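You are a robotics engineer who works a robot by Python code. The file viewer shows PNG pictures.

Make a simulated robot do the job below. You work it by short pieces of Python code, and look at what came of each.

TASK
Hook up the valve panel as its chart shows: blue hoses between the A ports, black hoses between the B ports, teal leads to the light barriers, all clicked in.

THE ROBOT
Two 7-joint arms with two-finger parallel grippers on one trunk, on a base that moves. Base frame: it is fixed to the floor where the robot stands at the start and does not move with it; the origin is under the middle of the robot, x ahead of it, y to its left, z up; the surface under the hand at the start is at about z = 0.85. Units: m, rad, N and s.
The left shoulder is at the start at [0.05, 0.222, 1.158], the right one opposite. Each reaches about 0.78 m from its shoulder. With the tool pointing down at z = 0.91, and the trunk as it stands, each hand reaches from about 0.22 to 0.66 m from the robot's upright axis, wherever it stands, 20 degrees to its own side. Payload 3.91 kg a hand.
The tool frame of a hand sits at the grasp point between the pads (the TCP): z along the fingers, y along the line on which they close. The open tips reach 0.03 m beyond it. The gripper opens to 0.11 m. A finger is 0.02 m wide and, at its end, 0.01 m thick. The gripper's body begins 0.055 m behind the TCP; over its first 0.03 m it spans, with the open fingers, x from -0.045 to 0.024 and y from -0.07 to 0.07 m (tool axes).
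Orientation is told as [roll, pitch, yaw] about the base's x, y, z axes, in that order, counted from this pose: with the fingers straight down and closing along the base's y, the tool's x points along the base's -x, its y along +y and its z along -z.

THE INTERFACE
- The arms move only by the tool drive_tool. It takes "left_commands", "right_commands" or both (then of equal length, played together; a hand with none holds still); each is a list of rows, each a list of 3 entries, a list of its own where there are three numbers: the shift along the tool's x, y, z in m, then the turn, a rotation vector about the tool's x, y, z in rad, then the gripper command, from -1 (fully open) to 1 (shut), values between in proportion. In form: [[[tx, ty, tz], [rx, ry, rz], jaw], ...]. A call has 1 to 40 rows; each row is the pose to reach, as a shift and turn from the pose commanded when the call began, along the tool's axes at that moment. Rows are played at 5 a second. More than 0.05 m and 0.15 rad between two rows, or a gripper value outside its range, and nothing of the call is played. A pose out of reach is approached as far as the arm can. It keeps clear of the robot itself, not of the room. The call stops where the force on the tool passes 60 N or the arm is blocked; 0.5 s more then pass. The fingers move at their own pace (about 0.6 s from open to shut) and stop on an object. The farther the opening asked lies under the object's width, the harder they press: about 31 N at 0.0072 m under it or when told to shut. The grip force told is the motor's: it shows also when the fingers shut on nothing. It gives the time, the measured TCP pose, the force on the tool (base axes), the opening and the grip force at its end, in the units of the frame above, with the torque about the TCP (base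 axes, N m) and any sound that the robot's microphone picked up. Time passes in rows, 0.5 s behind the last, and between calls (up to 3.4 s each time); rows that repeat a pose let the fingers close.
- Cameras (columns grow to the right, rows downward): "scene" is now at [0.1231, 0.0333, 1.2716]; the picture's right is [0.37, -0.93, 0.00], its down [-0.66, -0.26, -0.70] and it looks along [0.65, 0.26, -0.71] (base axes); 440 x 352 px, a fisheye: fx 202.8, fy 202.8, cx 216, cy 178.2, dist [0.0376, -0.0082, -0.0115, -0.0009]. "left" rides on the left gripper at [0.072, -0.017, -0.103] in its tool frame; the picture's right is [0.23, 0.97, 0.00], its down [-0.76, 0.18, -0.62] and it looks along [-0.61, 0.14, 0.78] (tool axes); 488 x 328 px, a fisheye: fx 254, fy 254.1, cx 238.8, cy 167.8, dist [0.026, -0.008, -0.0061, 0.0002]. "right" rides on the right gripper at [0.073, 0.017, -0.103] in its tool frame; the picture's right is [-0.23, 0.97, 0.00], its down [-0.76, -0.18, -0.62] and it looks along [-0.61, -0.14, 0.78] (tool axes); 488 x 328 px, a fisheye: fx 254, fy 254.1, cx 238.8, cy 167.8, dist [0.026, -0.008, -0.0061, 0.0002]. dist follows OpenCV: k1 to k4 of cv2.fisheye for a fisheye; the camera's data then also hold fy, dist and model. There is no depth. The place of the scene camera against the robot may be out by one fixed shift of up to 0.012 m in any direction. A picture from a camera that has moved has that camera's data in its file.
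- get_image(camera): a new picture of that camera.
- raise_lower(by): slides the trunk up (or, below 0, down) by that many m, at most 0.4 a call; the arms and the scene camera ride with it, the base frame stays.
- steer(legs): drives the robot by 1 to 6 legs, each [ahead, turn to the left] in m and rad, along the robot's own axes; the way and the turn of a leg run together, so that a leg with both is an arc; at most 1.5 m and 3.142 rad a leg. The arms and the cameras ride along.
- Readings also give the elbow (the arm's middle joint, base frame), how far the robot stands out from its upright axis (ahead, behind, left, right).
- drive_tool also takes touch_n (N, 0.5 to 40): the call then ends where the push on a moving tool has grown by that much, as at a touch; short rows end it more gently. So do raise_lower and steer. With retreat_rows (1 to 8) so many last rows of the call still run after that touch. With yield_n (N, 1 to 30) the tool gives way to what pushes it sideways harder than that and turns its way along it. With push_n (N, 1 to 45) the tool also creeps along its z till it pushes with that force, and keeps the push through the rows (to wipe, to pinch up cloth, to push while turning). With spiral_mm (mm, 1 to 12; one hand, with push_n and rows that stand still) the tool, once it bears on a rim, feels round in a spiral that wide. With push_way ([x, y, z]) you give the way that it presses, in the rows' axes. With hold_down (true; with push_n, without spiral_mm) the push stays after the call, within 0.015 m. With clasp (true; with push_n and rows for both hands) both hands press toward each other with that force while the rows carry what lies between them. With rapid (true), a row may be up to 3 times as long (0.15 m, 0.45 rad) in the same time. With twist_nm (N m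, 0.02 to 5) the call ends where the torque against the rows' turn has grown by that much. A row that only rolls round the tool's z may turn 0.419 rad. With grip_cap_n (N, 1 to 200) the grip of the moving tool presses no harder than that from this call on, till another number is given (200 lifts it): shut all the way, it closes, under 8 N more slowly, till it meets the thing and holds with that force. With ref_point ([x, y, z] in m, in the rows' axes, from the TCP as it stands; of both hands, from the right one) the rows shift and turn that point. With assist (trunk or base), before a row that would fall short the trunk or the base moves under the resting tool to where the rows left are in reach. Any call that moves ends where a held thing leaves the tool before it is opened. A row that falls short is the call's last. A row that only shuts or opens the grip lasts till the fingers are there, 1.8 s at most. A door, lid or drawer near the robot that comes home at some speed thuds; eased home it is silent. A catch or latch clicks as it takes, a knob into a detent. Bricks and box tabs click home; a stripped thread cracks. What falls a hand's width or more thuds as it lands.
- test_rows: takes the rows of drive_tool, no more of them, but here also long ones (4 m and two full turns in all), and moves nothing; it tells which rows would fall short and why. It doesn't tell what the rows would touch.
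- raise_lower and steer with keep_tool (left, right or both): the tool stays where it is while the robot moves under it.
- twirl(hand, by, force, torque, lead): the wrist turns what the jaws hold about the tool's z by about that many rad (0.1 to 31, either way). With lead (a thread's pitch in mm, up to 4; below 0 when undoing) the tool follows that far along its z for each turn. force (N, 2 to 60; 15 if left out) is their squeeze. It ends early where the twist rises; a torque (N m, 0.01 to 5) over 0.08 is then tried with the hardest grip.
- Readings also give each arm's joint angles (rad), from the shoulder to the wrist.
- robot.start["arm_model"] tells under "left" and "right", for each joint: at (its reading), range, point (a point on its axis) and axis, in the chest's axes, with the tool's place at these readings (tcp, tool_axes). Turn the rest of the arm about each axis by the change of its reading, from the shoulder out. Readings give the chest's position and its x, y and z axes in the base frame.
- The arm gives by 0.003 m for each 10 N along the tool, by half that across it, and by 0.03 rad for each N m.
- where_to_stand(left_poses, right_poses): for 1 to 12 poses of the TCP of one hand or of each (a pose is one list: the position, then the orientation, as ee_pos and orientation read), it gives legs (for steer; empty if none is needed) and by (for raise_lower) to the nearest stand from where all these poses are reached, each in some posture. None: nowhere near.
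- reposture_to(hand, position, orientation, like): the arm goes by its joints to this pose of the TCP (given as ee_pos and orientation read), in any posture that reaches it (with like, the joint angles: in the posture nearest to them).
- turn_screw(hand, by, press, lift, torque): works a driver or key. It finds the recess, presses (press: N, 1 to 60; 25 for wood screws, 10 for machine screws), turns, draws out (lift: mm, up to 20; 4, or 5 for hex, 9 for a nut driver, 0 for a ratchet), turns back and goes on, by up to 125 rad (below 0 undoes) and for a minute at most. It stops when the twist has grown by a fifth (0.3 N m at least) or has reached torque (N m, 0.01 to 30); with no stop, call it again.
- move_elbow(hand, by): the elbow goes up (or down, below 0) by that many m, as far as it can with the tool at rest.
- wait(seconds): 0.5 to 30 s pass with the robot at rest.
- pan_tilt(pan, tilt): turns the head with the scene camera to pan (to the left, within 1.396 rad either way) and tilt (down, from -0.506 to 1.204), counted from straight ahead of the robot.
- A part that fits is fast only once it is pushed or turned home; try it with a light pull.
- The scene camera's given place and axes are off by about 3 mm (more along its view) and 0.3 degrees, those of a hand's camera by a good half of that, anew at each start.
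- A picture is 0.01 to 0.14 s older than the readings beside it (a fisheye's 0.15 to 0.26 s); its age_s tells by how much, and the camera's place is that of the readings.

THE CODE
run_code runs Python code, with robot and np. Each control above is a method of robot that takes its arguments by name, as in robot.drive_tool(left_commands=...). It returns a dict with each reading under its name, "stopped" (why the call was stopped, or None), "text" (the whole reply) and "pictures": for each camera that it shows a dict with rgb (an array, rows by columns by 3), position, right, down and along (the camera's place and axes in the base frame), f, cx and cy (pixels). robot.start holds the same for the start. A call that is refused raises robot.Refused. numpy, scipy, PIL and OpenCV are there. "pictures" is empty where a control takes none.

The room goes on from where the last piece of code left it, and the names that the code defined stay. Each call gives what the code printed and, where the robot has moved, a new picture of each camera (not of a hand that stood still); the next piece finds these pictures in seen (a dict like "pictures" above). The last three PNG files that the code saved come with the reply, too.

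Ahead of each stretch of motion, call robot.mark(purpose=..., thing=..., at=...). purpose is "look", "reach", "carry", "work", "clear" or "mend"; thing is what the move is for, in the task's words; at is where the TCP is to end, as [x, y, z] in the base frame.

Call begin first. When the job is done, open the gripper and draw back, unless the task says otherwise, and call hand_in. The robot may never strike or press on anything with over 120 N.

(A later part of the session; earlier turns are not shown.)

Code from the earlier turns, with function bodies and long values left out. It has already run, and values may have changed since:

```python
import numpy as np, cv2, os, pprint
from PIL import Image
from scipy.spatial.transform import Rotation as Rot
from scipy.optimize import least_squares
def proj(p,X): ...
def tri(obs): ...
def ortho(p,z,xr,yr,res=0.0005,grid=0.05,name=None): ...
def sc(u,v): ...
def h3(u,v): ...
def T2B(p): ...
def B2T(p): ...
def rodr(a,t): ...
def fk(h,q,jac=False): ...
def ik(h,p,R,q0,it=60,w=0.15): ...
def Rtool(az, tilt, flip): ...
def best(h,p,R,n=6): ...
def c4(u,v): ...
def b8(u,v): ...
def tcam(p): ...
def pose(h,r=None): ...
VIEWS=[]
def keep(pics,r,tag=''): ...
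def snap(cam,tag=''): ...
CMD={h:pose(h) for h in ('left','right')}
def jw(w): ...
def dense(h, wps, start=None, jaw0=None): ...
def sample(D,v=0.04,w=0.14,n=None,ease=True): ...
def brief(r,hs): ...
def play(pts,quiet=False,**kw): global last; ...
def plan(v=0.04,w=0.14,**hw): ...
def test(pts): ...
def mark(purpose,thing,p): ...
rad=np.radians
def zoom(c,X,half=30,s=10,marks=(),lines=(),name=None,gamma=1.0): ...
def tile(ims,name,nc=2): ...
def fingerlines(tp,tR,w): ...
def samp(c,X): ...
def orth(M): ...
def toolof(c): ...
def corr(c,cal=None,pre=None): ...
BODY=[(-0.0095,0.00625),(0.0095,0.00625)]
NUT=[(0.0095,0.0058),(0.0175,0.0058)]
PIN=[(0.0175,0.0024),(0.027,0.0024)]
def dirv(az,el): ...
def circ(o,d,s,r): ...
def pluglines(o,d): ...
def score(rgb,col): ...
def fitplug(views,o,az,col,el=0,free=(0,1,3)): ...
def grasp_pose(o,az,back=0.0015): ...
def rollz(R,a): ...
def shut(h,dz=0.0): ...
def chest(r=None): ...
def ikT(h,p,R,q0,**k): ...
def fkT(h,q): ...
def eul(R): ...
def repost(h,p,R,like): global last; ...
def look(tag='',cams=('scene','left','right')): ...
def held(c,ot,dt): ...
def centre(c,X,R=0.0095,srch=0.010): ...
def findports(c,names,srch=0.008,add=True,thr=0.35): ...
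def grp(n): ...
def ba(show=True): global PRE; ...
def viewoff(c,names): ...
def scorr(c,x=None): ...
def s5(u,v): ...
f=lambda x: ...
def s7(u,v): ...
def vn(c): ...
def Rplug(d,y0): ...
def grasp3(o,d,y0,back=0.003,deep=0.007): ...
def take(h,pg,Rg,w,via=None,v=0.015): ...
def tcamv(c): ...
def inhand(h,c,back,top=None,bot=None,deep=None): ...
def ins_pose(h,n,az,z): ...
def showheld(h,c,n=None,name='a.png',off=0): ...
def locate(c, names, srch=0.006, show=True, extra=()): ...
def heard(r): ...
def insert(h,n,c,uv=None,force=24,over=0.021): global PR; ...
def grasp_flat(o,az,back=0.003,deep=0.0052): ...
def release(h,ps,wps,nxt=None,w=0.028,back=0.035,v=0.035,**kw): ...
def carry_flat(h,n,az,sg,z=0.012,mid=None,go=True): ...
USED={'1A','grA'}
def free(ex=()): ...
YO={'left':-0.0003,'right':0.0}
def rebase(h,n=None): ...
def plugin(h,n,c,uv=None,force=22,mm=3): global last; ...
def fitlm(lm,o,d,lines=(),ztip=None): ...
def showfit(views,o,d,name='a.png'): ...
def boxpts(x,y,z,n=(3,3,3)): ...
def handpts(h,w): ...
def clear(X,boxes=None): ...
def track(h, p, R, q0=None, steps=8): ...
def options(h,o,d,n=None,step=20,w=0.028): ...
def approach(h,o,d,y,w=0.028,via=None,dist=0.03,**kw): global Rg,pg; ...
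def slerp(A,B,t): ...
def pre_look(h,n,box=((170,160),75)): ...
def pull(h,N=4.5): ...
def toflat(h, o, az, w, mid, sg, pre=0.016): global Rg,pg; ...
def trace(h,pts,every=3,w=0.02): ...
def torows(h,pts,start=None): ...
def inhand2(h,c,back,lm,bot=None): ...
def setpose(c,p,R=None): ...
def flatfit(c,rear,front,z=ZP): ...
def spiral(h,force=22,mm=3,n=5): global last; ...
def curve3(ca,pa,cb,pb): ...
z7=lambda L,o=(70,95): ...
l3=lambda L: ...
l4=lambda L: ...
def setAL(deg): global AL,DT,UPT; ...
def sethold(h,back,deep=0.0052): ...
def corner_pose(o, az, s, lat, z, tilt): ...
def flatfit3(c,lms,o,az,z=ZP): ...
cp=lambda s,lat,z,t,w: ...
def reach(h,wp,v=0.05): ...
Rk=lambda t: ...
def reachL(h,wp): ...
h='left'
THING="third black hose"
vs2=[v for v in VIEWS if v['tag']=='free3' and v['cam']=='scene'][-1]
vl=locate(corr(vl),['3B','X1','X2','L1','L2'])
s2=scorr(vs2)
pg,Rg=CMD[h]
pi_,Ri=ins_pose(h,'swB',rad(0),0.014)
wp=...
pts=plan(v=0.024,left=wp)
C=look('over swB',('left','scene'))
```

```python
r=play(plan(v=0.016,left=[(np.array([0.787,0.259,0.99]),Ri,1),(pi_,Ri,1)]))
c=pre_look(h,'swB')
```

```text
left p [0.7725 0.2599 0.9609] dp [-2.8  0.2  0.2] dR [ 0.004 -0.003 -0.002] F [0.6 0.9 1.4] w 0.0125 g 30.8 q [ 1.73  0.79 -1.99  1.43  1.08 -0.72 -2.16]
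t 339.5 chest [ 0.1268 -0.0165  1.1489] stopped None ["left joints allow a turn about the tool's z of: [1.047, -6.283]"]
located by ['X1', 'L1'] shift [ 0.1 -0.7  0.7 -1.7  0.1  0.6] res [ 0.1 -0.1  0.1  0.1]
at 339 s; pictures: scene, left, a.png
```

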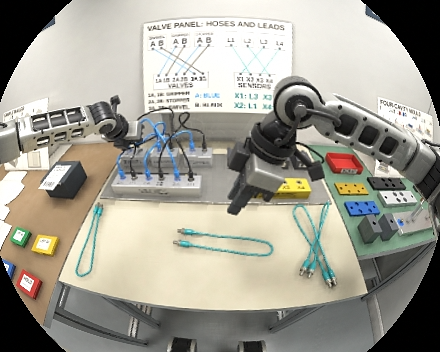

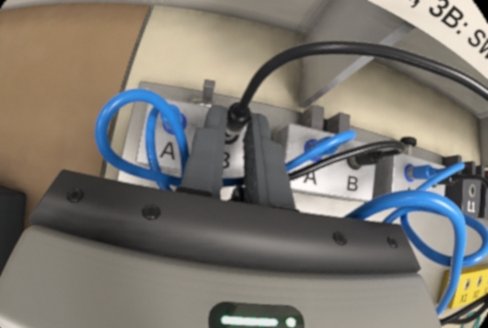

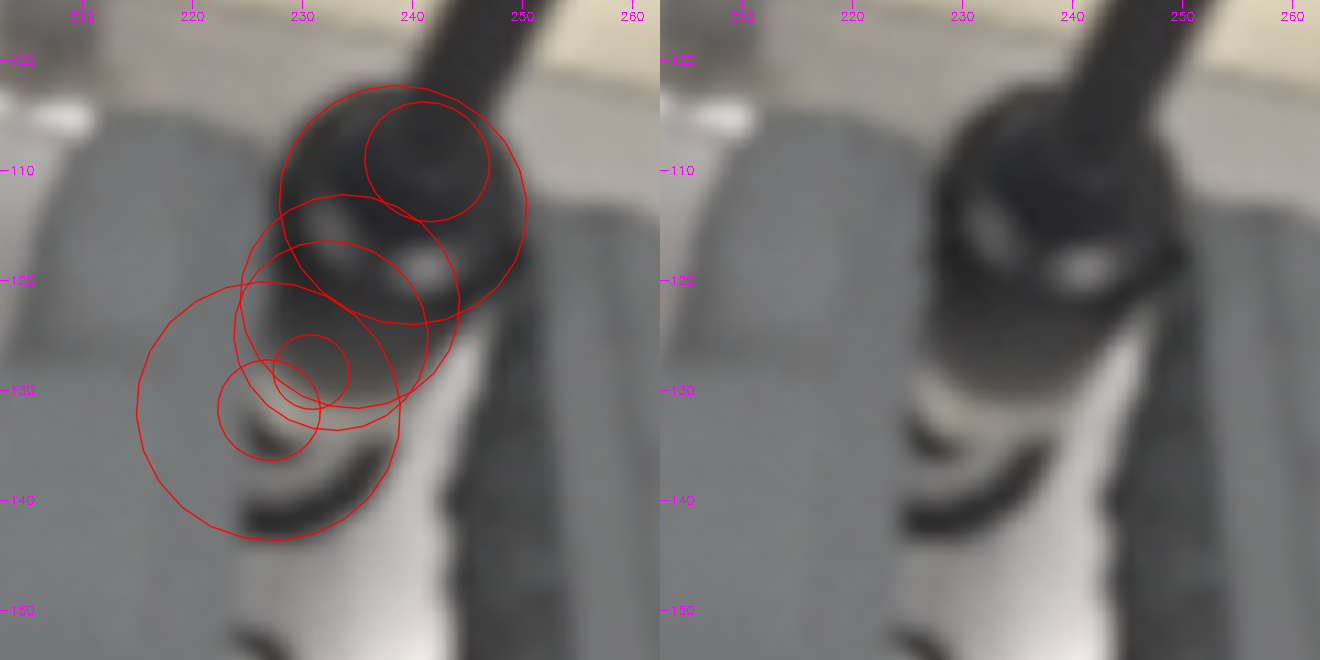

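```python
r,c2=plugin(h,'swB',c,uv=(226.9,132.0)); print(heard(r))
if 'snap' in r['text']:
    Fz,ps=pull(h)
```

```text
correction [  0.6   0.9 -14.9] turn [-0.002  0.004  0.   ]
left p [0.7749 0.2601 0.9377] dp [ -0.1   0.7 -11. ] dR [ 0.004 -0.007  0.003] F [-1.6 -0.   3.7] w 0.0125 g 31.2 q [ 1.67  0.78 -1.99  1.41  1.02 -0.69 -2.12]
t 343.5 chest [ 0.1258 -0.0173  1.1488] stopped stopped in row 5 (left hand): it sank and bears again, or is held from two sides; the commanded pose is now the measured one ["left joints allow a turn about the tool's z of: [1.047, -6.283]", 'the left tool went since the first touch: [0.0001, 0.0, -0.0086]', 'heard: snap', 'stopped in row 5 (left hand): it sank and bears again, or is held from two sides; the commanded pose is now the measured one']
no ports seen
tip rel. port [-0.6  0.5 -9. ]
['heard: snap']
pull [-2.6 -0.8 -6.5] []
at 344 s; pictures: scene, left
```

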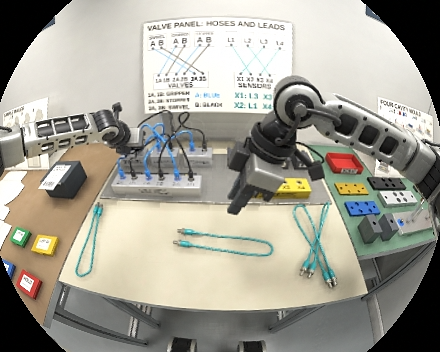

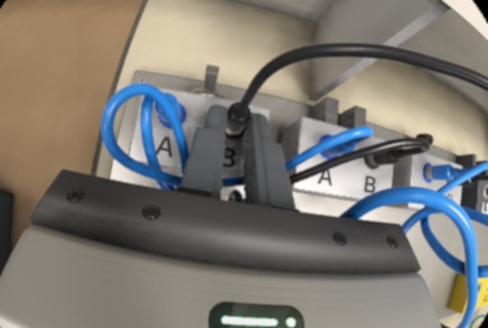

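```python
USED.add('swB'); ps_L=ps
C=look('t2',('right','scene')); cr=locate(C['right'],free()); cs=scorr(C['scene'])
tile([zoom(cr,(256,110),28,11),zoom(cs,(184,238),14,22)],'a.png')
```

```text
located by ['X1', 'X2'] shift [ 1.4 -1.5  0.7 -1.  -1.3 -0.5] res [-0.1 -0.1 -0.   0. ]
at 344 s; pictures: a.png
```

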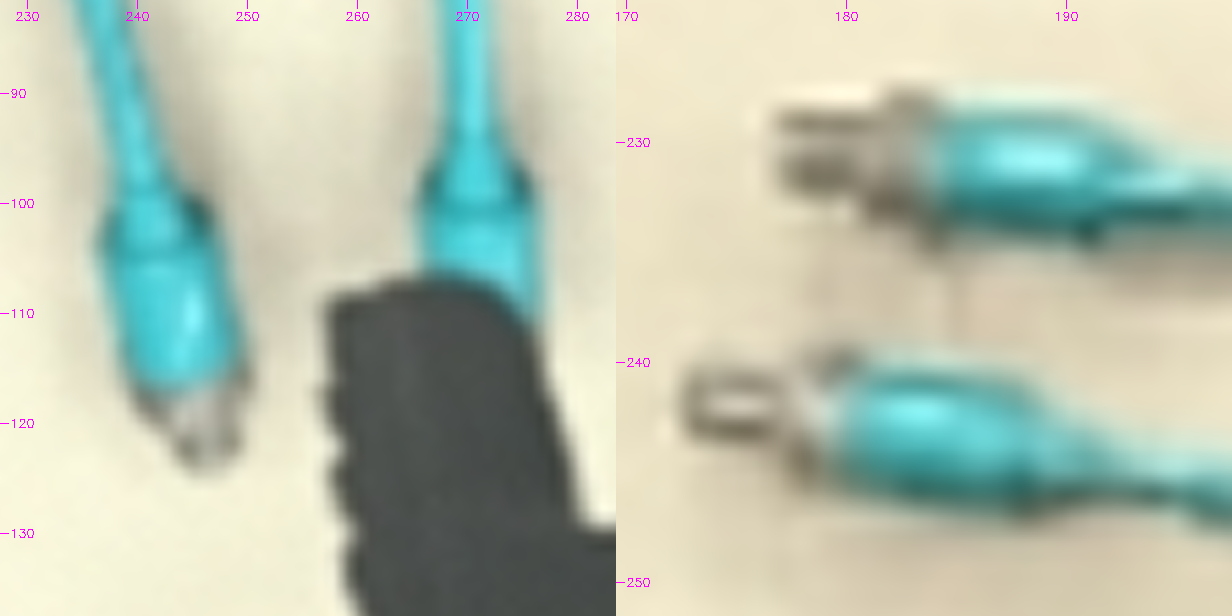

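```python
vp=corr([v for v in VIEWS if v['tag']=='pin' and v['cam']=='left'][-1])
print(BODY)
zoom(vp,(142,45),42,12,name='a.png')
ortho(vp,0.859,(0.385,0.455),(-0.25,-0.185),res=0.0001,grid=0.01,name='b.png');
```

```text
[(-0.0095, 0.00625), (0.0095, 0.00625)]
at 344 s; pictures: a.png, b.png
```

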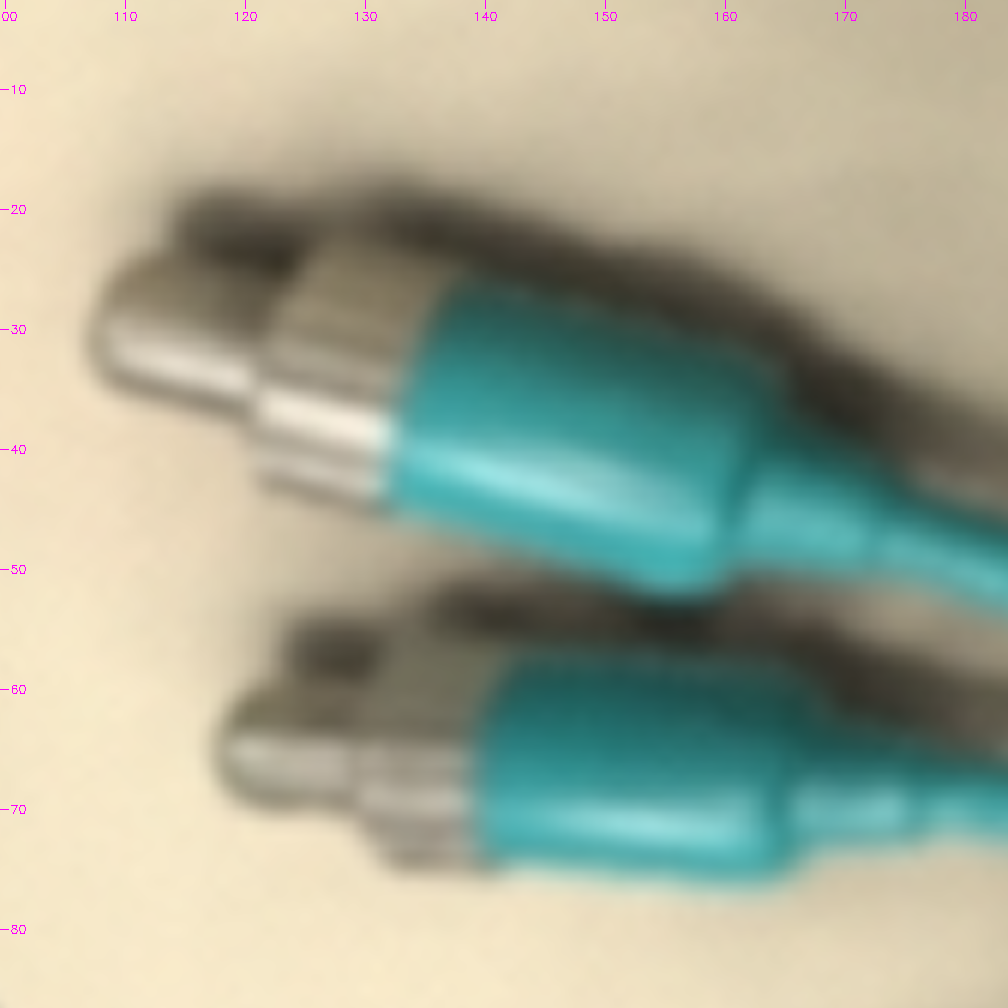

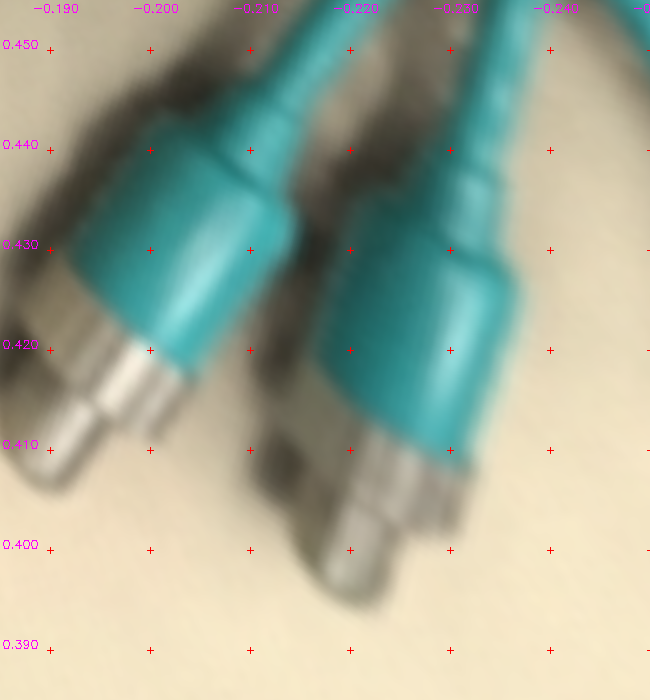

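```python
NUT0,PIN0=list(NUT),list(PIN); print(NUT,PIN)
NUT=[(0.0095,0.0068),(0.0175,0.0068)]; PIN=[(0.0175,0.0037),(0.027,0.0037)]
ZT=0.8586
def flatfitN(obs,o,az,z=ZT):
    f=lambda x:np.ravel([(proj(c,np.r_[x[:2],z]+s*dirv(x[2],0))-uv)/sg for c,s,uv,sg in obs])
    s=least_squares(f,np.r_[o[:2],az],x_scale=[.001,.001,.05]); print(s.x,np.degrees(s.x[2]).round(1),s.fun.round(1)); return np.r_[s.x[:2],z],s.x[2]
o,az=flatfitN([(cr,-0.0095,(241.7,102.2),0.7),(cr,0.0095,(244.3,114.5),0.7),(cr,0.027,(246.3,122.5),0.7),(cs,-0.0095,(191.2,231.5),0.8),(cs,0.0095,(184,231),0.7),(cs,0.027,(177,230.5),0.7)],np.array([0.52,0.06]),1.5)
setAL(25); pg,Rg=grasp_flat(o,az,back=0.0075,deep=0.0056); print(pg)
Rl=CMD['left'][1]; Rt1=Rtool(rad(8),rad(12),0)
rv=Rot.from_matrix(Rl.T@Rt1).as_rotvec(); a=np.linalg.norm(rv)
if rv[2]>0: rv=rv/a*(a-2*np.pi)
Rk=lambda t:Rl@Rot.from_rotvec(rv*t).as_matrix()
wl=[(np.array([0.735,0.265,1.04]),Rl,jw(0.023)),(np.array([0.66,0.29,1.13]),Rk(0.15),jw(0.023)),(np.array([0.57,0.32,1.09]),Rk(0.55),jw(0.023)),(np.array([0.55,0.33,1.0]),Rt1,jw(0.023))]
wr=[(pg+[0,-0.03,0.06],slerp(CMD['right'][1],Rg,0.7),jw(0.024)),(pg+[0,0,0.018],Rg,jw(0.024))]
print(reachL('right',wr+[(pg,Rg,0.5)]))
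THING="third black hose"; r=release('left',ps_L,None,w=0.023)
THING="first teal lead"
pts=plan(v=0.03,left=wl,right=wr); t=test(pts)
if 'every row' in t['text']:
    mark("reach",THING,pg); r=play(pts)
    h='right'; C=look('t2pre',('right','scene','left')); c=locate(C['right'],free())
    zoom(c,o,40,11,lines=pluglines(o,dirv(az,0))+fingerlines(c['tp'],c['tR'],0.024),name='a.png')
```

```text
[(0.0095, 0.0058), (0.0175, 0.0058)] [(0.0175, 0.0024), (0.027, 0.0024)]
[0.522  0.0578 1.4982] 85.8 [ 0.   1.   0.  -0.8  0.3  1.2  1.2  0.5  0.5  0.1  0.4 -0.4]
[0.5212 0.0467 0.8844]
every row is in reach
released, F [ 8.1 -0.2 -0.3] []
29 rows: every row is in reach
left p [0.552  0.3323 0.9962] dp [ 2.   2.3 -3.8] dR [-0.002  0.004 -0.005] F [ 0.3 -0.1 -0.1] w 0.0234 g 0.0 q [ 1.87  1.32 -1.81  1.97  1.51 -1.45  0.8 ]
right p [0.5228 0.048  0.9003] dp [ 1.6  1.4 -2.1] dR [0.002 0.008 0.001] F [-0.  -0.9 -0.2] w 0.0245 g 0.1 q [ 1.16  0.29 -1.36  1.73 -1.88  1.28  3.  ]
t 352.4 chest [ 0.127  -0.0169  1.1514] stopped None ["left joints allow a turn about the tool's z of: [3.665, -2.094]", "right joints allow a turn about the tool's z of: [0.0, -5.934]"]
no ports seen
at 352 s; pictures: scene, right, left, a.png
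```

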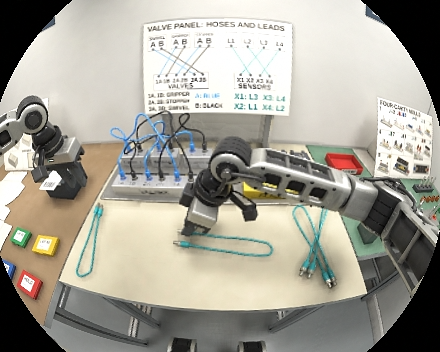

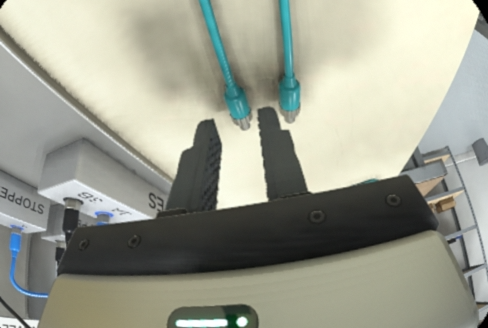

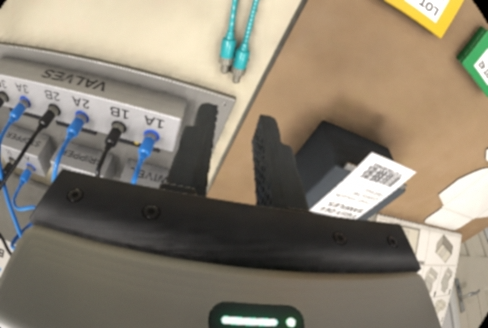

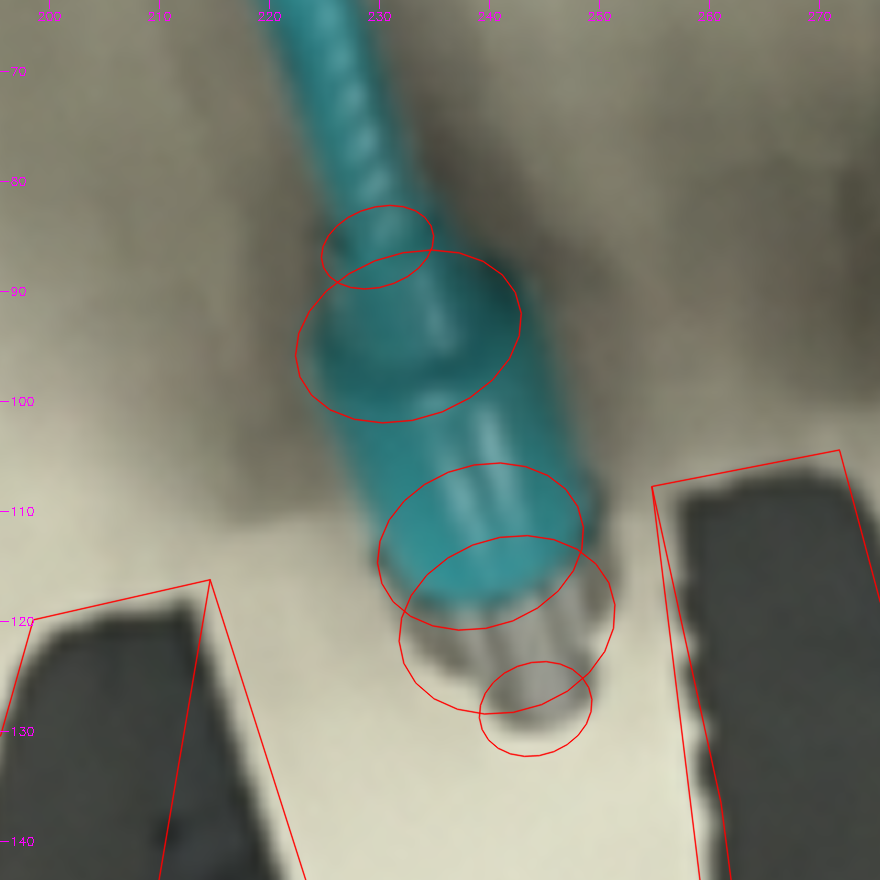

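```python
zoom(C['scene'],(160,150),58,9,name='b.png');
zoom(C['left'],(80,140),85,6,name='c.png');
o,az=flatfitN([(c,-0.0095,(233.8,93.2),0.8),(c,0.0095,(239.6,110.8),0.6),(c,0.027,(244.6,125.6),0.6)],o,az)
zoom(c,o,40,11,lines=pluglines(o,dirv(az,0)),name='a.png');
```

```text
[0.521  0.0561 1.493 ] 85.5 [-0.5 -1.9  0.3  0.7  0.2  1.3]
at 352 s; pictures: b.png, c.png, a.png
```

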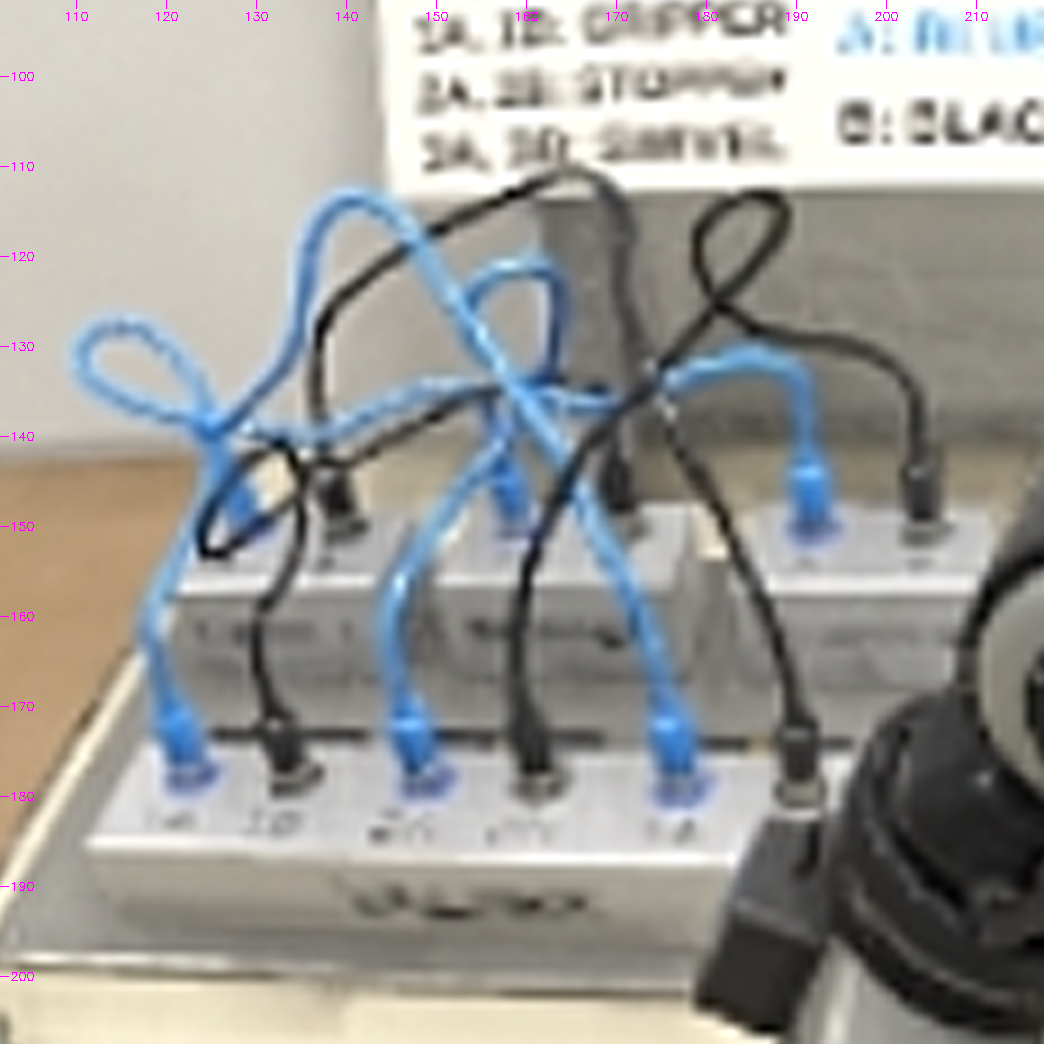

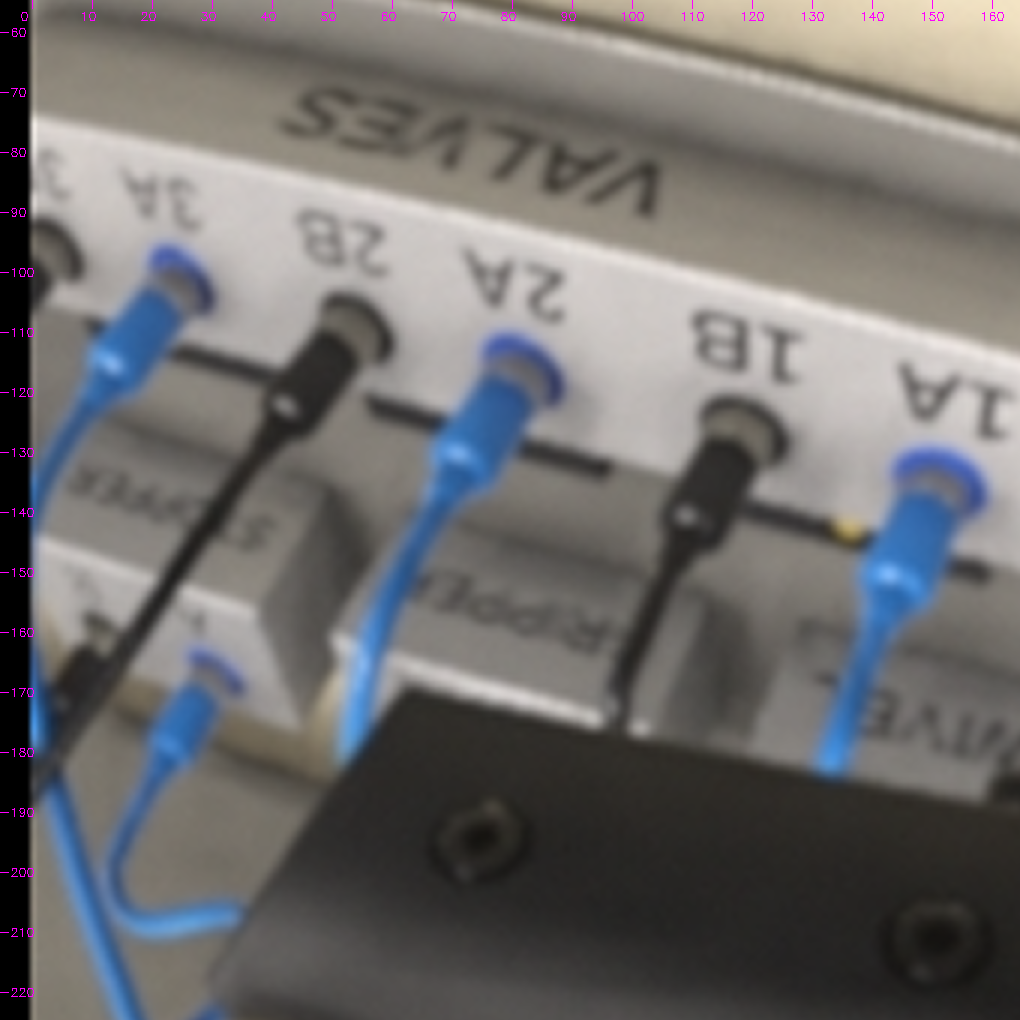

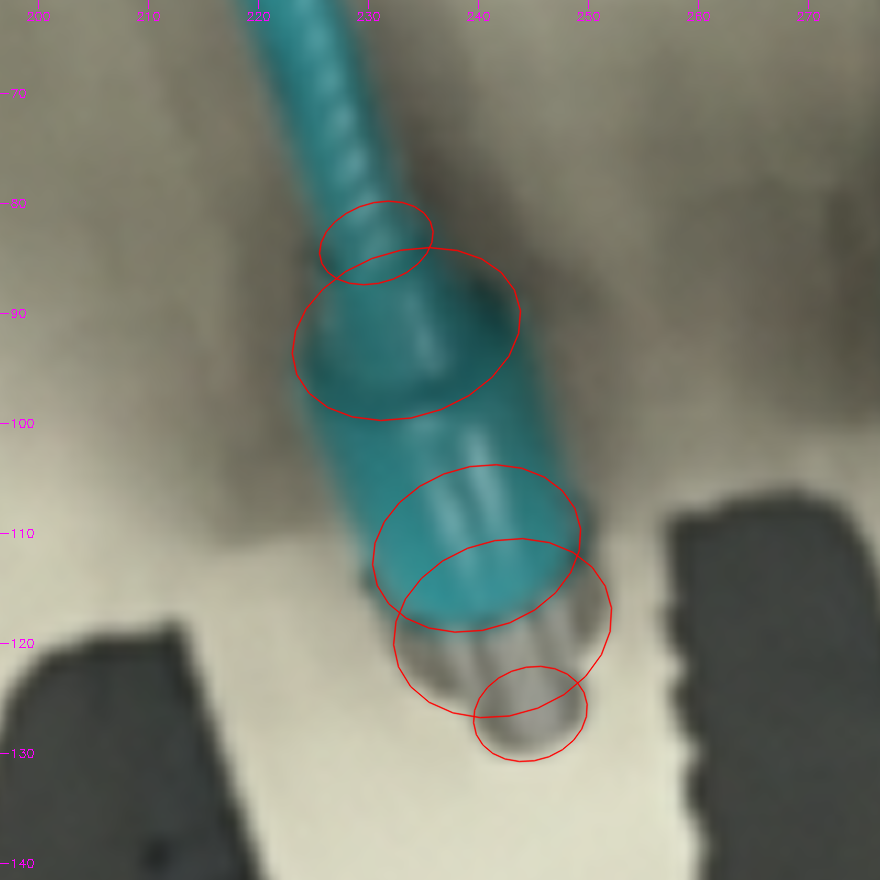

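```python
def mixview(h,c,k=0.5):
    # pose readings are noisy: take the height half from the command
    p=c['tp'].copy(); p[2]+=k*(CMD[h][0][2]-p[2]); return setpose(c,p)
c=mixview(h,c)
o,az=flatfitN([(c,-0.0095,(233.8,93.2),0.8),(c,0.0095,(239.6,110.8),0.6),(c,0.027,(244.6,125.6),0.9)],o,az)
CMD[h]=(c['tp'],CMD[h][1]); pg,Rg=grasp_flat(o,az,back=0.007,deep=0.0056)
r=take(h,pg,Rg,0.024,v=0.01)
sethold(h,0.007,0.0056); C=look('held',(h,)); showheld(h,C[h])
```

```text
[0.5212 0.0572 1.4924] 85.5 [-0.4 -1.5  0.3  0.9  0.1  0.9]
right p [0.5209 0.0473 0.8829] dp [ 0.5  0.7 -1.5] dR [ 0.002  0.008 -0.001] F [-0.1 -0.1  0.1] w 0.0125 g 30.8 q [ 1.13  0.3  -1.38  1.73 -1.91  1.25  3.  ]
t 354.3 chest [ 0.1269 -0.0169  1.1514] stopped None ["right joints allow a turn about the tool's z of: [0.0, -5.934]"]
at 354 s; pictures: scene, right, a.png
```

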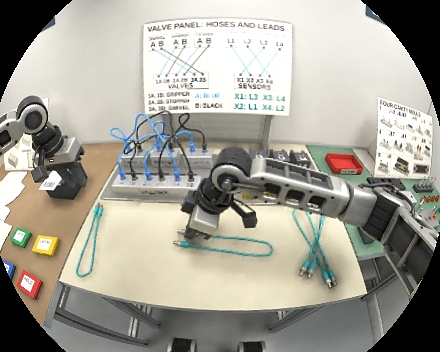

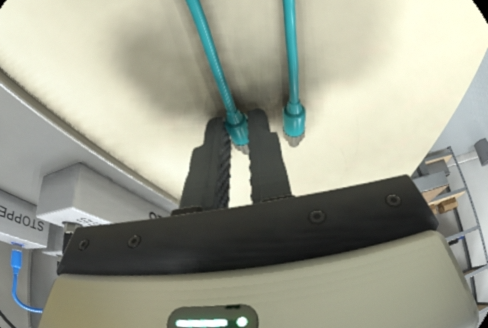

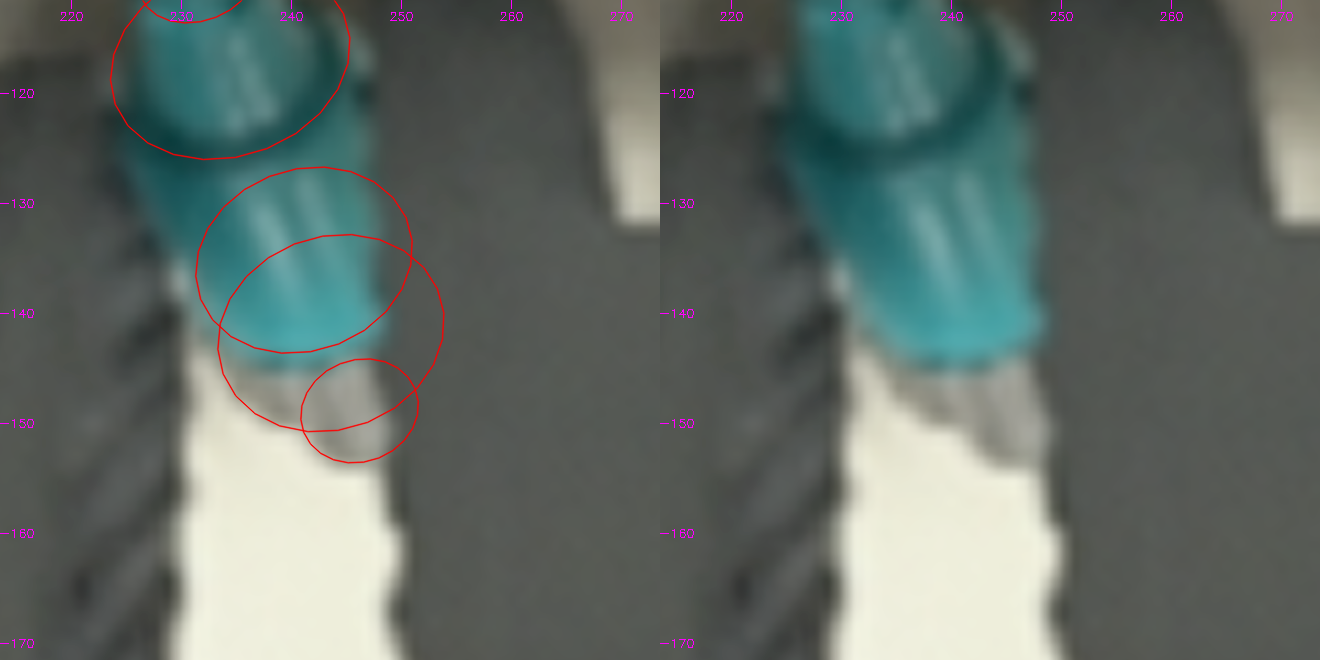

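```python
sethold(h,0.0076,0.0060); YO['right']=-0.0003
pg,Rg=CMD[h]; pi_,Ri=ins_pose(h,'X1',rad(-22),0.014); print(pi_)
wp=[(pg+[0.003,-0.003,0.06],slerp(Rg,Ri,0.1),1),(np.array([0.555,0.0,1.01]),slerp(Rg,Ri,0.5),1),(pi_-0.045*Ri[:,2]+[0,0,0.022],slerp(Rg,Ri,0.95),1),(pi_,Ri,1)]
print(reachL(h,wp+[(pi_-[0,0,0.025],Ri,1)]))
pts=plan(v=0.022,right=wp); t=test(pts); trace(h,pts[h],4)
if 'every row' in t['text']:
    mark("carry",THING+" to X1",pi_); r=play(pts); c=pre_look(h,'X1')
```

```text
[ 0.6459 -0.0953  0.9434]
every row is in reach
19 rows: every row is in reach
1 [0.521 0.046 0.898] [ 1.13  0.28 -1.34  1.75 -1.93  1.33  2.97] 0.008 elbow [ 0.44 -0.31  1.03]
5 [0.531 0.035 0.977] [ 1.38  0.16 -1.34  1.73 -1.88  1.65  2.88] 0.000 elbow [ 0.47 -0.27  1.1 ]
9 [ 0.556 -0.001  1.01 ] [ 1.61  0.11 -1.52  1.74 -1.93  1.8   2.61] 0.000 elbow [ 0.47 -0.26  1.17]
13 [ 0.583 -0.051  1.   ] [ 1.74  0.15 -1.82  1.88 -2.17  1.8   2.39] 0.000 elbow [ 0.47 -0.27  1.2 ]
17 [ 0.633 -0.091  0.959] [ 1.75  0.15 -2.13  1.85 -2.48  1.67  2.28] 0.000 elbow [ 0.47 -0.27  1.19]
19 [ 0.646 -0.095  0.943] [ 1.72  0.14 -2.17  1.79 -2.53  1.62  2.27] 0.000 elbow [ 0.47 -0.27  1.18]
right p [ 0.6463 -0.0953  0.9422] dp [ 0.4  0.1 -1.2] dR [0.001 0.008 0.006] F [0.5 0.2 0.3] w 0.0124 g 30.8 q [ 1.75  0.13 -2.19  1.8  -2.5   1.6   2.28]
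t 358.4 chest [ 0.127  -0.0168  1.147 ] stopped None ["right joints allow a turn about the tool's z of: [1.047, -5.585]"]
located by ['X2', 'X3', 'X4', 'L1', 'L2'] shift [ 1.7  0.3  0.7  0.2 -2.4  0.2] res [-0.   0.2  0.1  0.1 -0.5 -0.2 -0.1 -0.   0.1 -0.4]
at 359 s; pictures: scene, right, a.png
```

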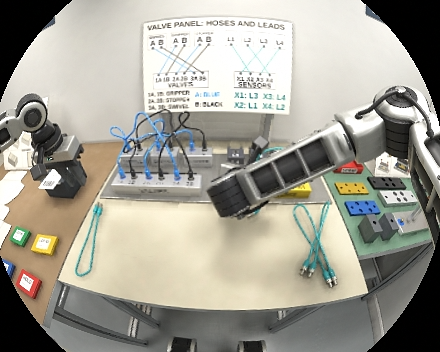

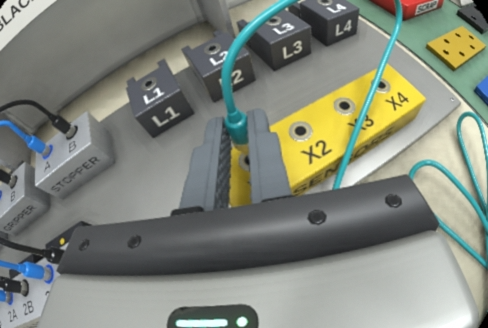

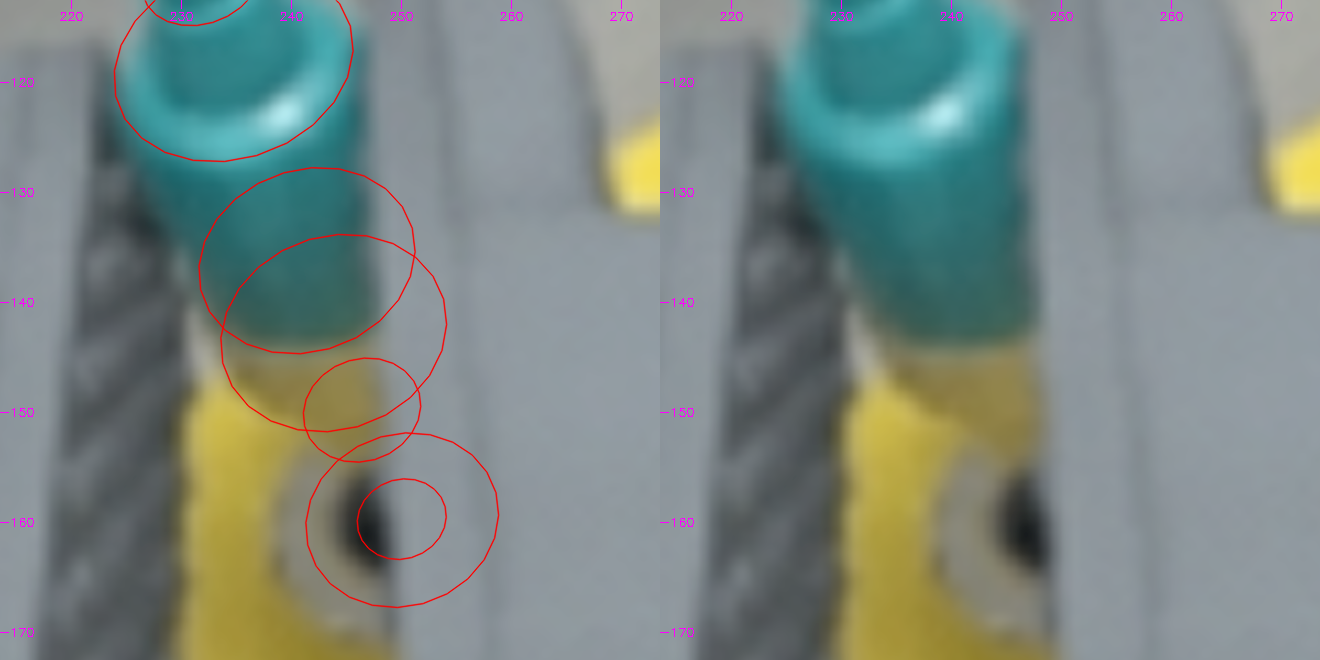

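```python
r,c2=plugin(h,'X1',c,uv=(249.9,160.0)); print(heard(r))
if 'snap' in r['text'] or 'click' in r['text']:
    Fz,ps=pull(h)
```

```text
correction [ -0.6   0.  -14.4] turn [-0.002 -0.004 -0.   ]
right p [ 0.6453 -0.0945  0.9169] dp [ -0.3   1.1 -14.5] dR [-0.013 -0.037 -0.007] F [-2.2 -1.9  2.4] w 0.0124 g 31.2 q [ 1.68  0.1  -2.23  1.75 -2.58  1.63  2.33]
t 363.9 chest [ 0.126  -0.0169  1.1456] stopped stopped in row 5 (right hand): it sank and bears again, or is held from two sides; the commanded pose is now the measured one ["right joints allow a turn about the tool's z of: [0.873, -5.585]", 'the right tool went since the first touch: [-0.0013, 0.0002, -0.0071]', 'heard: snap', 'stopped in row 5 (right hand): it sank and bears again, or is held from two sides; the commanded pose is now the measured one']
tip rel. port [ 0.6 -0.2 -9.1]
['heard: snap']
pull [-2.  -0.3 -5.6] []
at 365 s; pictures: scene, right
```

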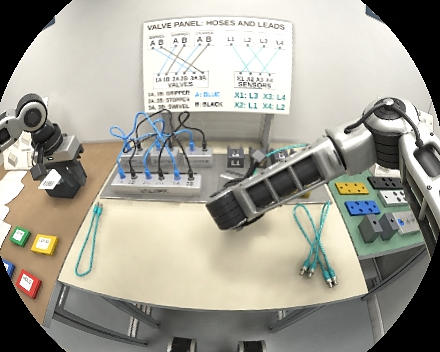

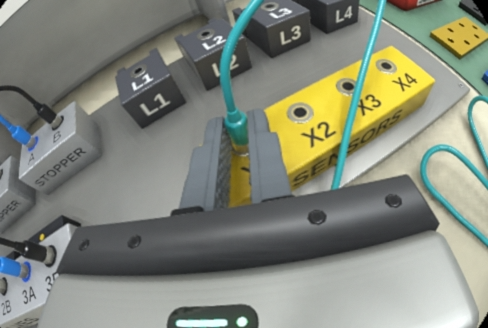

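```python
USED.add('X1')
r=release(h,ps,[(np.array([0.555,-0.14,1.0]),Rtool(rad(5),rad(38),1),jw(0.028))],(THING+", second plug",np.array([0.58,-0.12,0.87])),w=0.028)
C=look('free_t2',('right','scene'))
Image.fromarray(cv2.resize(C['right']['rgb'],None,fx=2.5,fy=2.5,interpolation=cv2.INTER_CUBIC)).save('b.png')
zoom(C['scene'],(260,195),60,8,name='a.png');
```

```text
released, F [-0.1 -0.4 -0.9] []
right p [ 0.5567 -0.139   0.9954] dp [ 1.7  1.  -4.6] dR [ 0.006  0.008 -0.001] F [ 0.7 -0.3  0.7] w 0.0282 g 0.0 q [ 2.07  0.66 -2.1   2.27 -2.11  1.13  1.68]
t 368.5 chest [ 0.1254 -0.0162  1.1485] stopped None ["right joints allow a turn about the tool's z of: [2.094, -4.887]"]
at 368 s; pictures: scene, right, b.png, a.png
```

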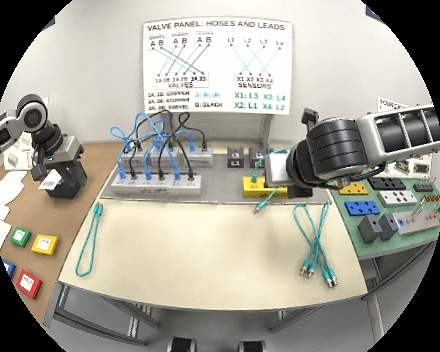

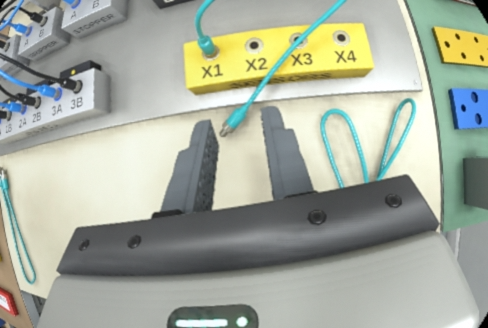

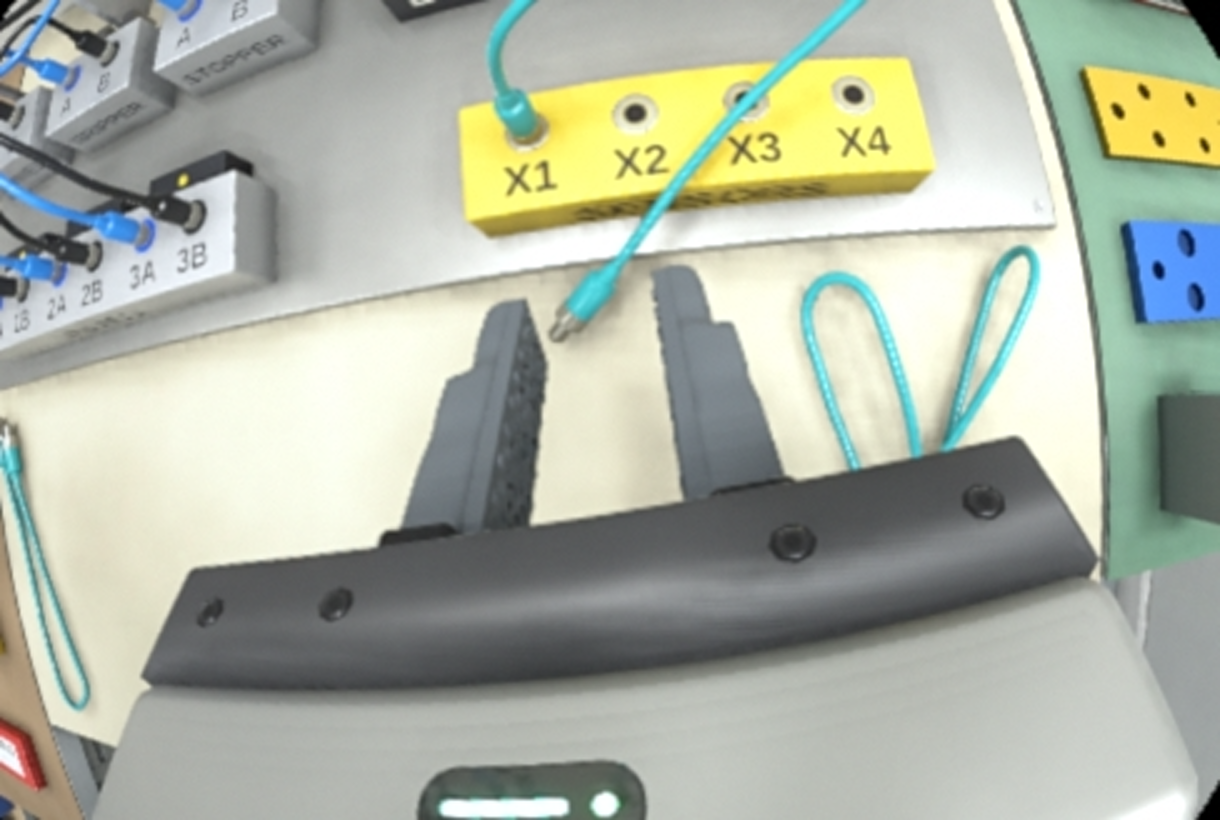

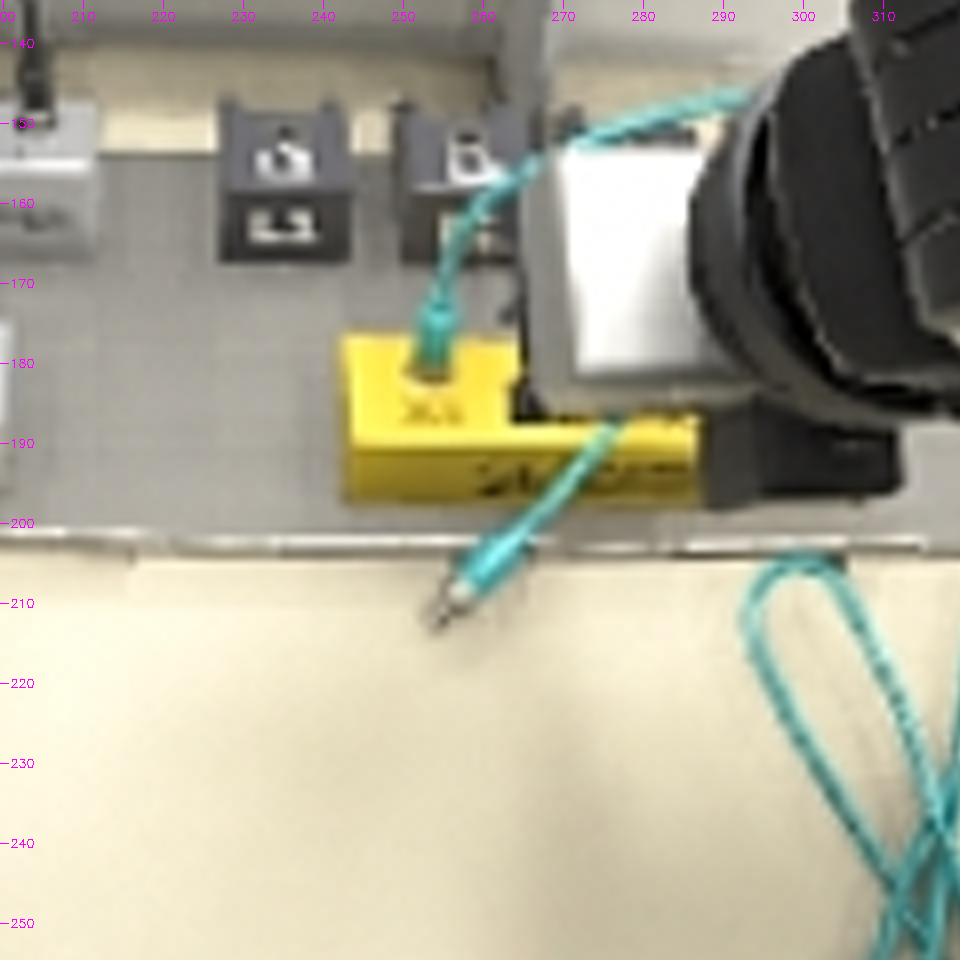

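```python
c=locate(C['right'],free()); cs=scorr(C['scene'])
tile([zoom(c,(234,120),22,14),zoom(cs,(260,206),14,22)],'a.png')
```

```text
located by ['X2', 'X4'] shift [ 2.4 -0.6  1.8 -0.6 -1.6 -0.6] res [-0.1 -0.2  0.2  0. ]
at 368 s; pictures: a.png
```

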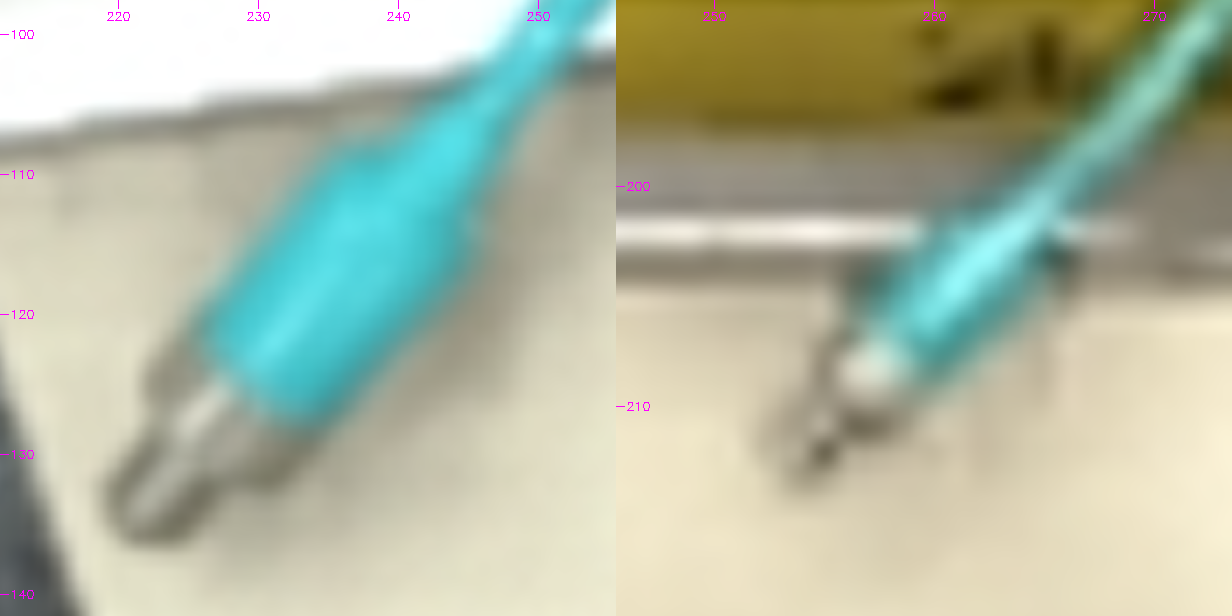

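```python
lm=[(c,-0.0095,(240.4,111.3),0.8),(c,0.0095,(230.4,123.8),0.6),(c,0.027,(221.8,134.5),0.7),(cs,-0.0095,(263.4,202.2),0.8),(cs,0.0095,(258.4,207.2),0.7),(cs,0.027,(253.6,212.2),0.7)]
o,d=fitlm(lm,np.array([0.595,-0.11,0.87]),np.array([-0.5,0.6,-0.5])/0.93,lines=[(c,(249.5,101),1.5),(cs,(269.5,196),1.0)],ztip=0.8548)
tile([zoom(c,o,22,14,lines=pluglines(o,d)),zoom(cs,o,14,22,lines=pluglines(o,d))],'a.png')
setAL(45); op=options(h,o,d,step=10,w=0.024)
```

```text
o [ 0.602  -0.121   0.8689] d [-0.515  0.691 -0.508] tip [ 0.5881 -0.1023  0.8552] res [ 0.3  0.2  0.2  0.   0.1 -0.1 -0.3 -0.1 -0.5  0.2 -0.4 -0.1 -0.1 -0.5  0.2] sd [0.0007 0.0004 0.0016 0.0476 0.0389]
20 z [ 0.21  0.62 -0.76] y [-0.29 -0.7  -0.65] clear -0.000 turn 0.98 ik 0.000 margin 0.73 [ 1.5  0.9 -1.8  1.8 -1.3  0.6  1.1]
30 z [ 0.16  0.53 -0.83] y [-0.43 -0.72 -0.55] clear 0.002 turn 1.01 ik 0.000 margin 0.73 [ 1.5  0.8 -1.8  1.8 -1.4  0.7  1.3]
40 z [ 0.1   0.44 -0.89] y [-0.55 -0.72 -0.42] clear 0.004 turn 1.07 ik 0.000 margin 0.73 [ 1.6  0.8 -1.8  1.7 -1.4  0.9  1.5]
50 z [ 0.03  0.36 -0.93] y [-0.66 -0.7  -0.28] clear 0.007 turn 1.15 ik 0.000 margin 0.73 [ 1.6  0.7 -1.8  1.6 -1.4  1.   1.6]
60 z [-0.06  0.27 -0.96] y [-0.74 -0.66 -0.14] clear 0.004 turn 1.24 ik 0.000 margin 0.73 [ 1.6  0.6 -1.8  1.5 -1.3  1.1  1.7]
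70 z [-0.16  0.2  -0.97] y [-0.81 -0.59  0.01] clear 0.001 turn 1.35 ik 0.000 margin 0.71 [ 1.6  0.5 -1.9  1.4 -1.2  1.3  1.8]
80 z [-0.26  0.13 -0.96] y [-0.84 -0.51  0.16] clear -0.002 turn 1.47 ik 0.000 margin 0.61 [ 1.6  0.4 -1.9  1.3 -1.2  1.4  1.8]
at 368 s; pictures: a.png
```

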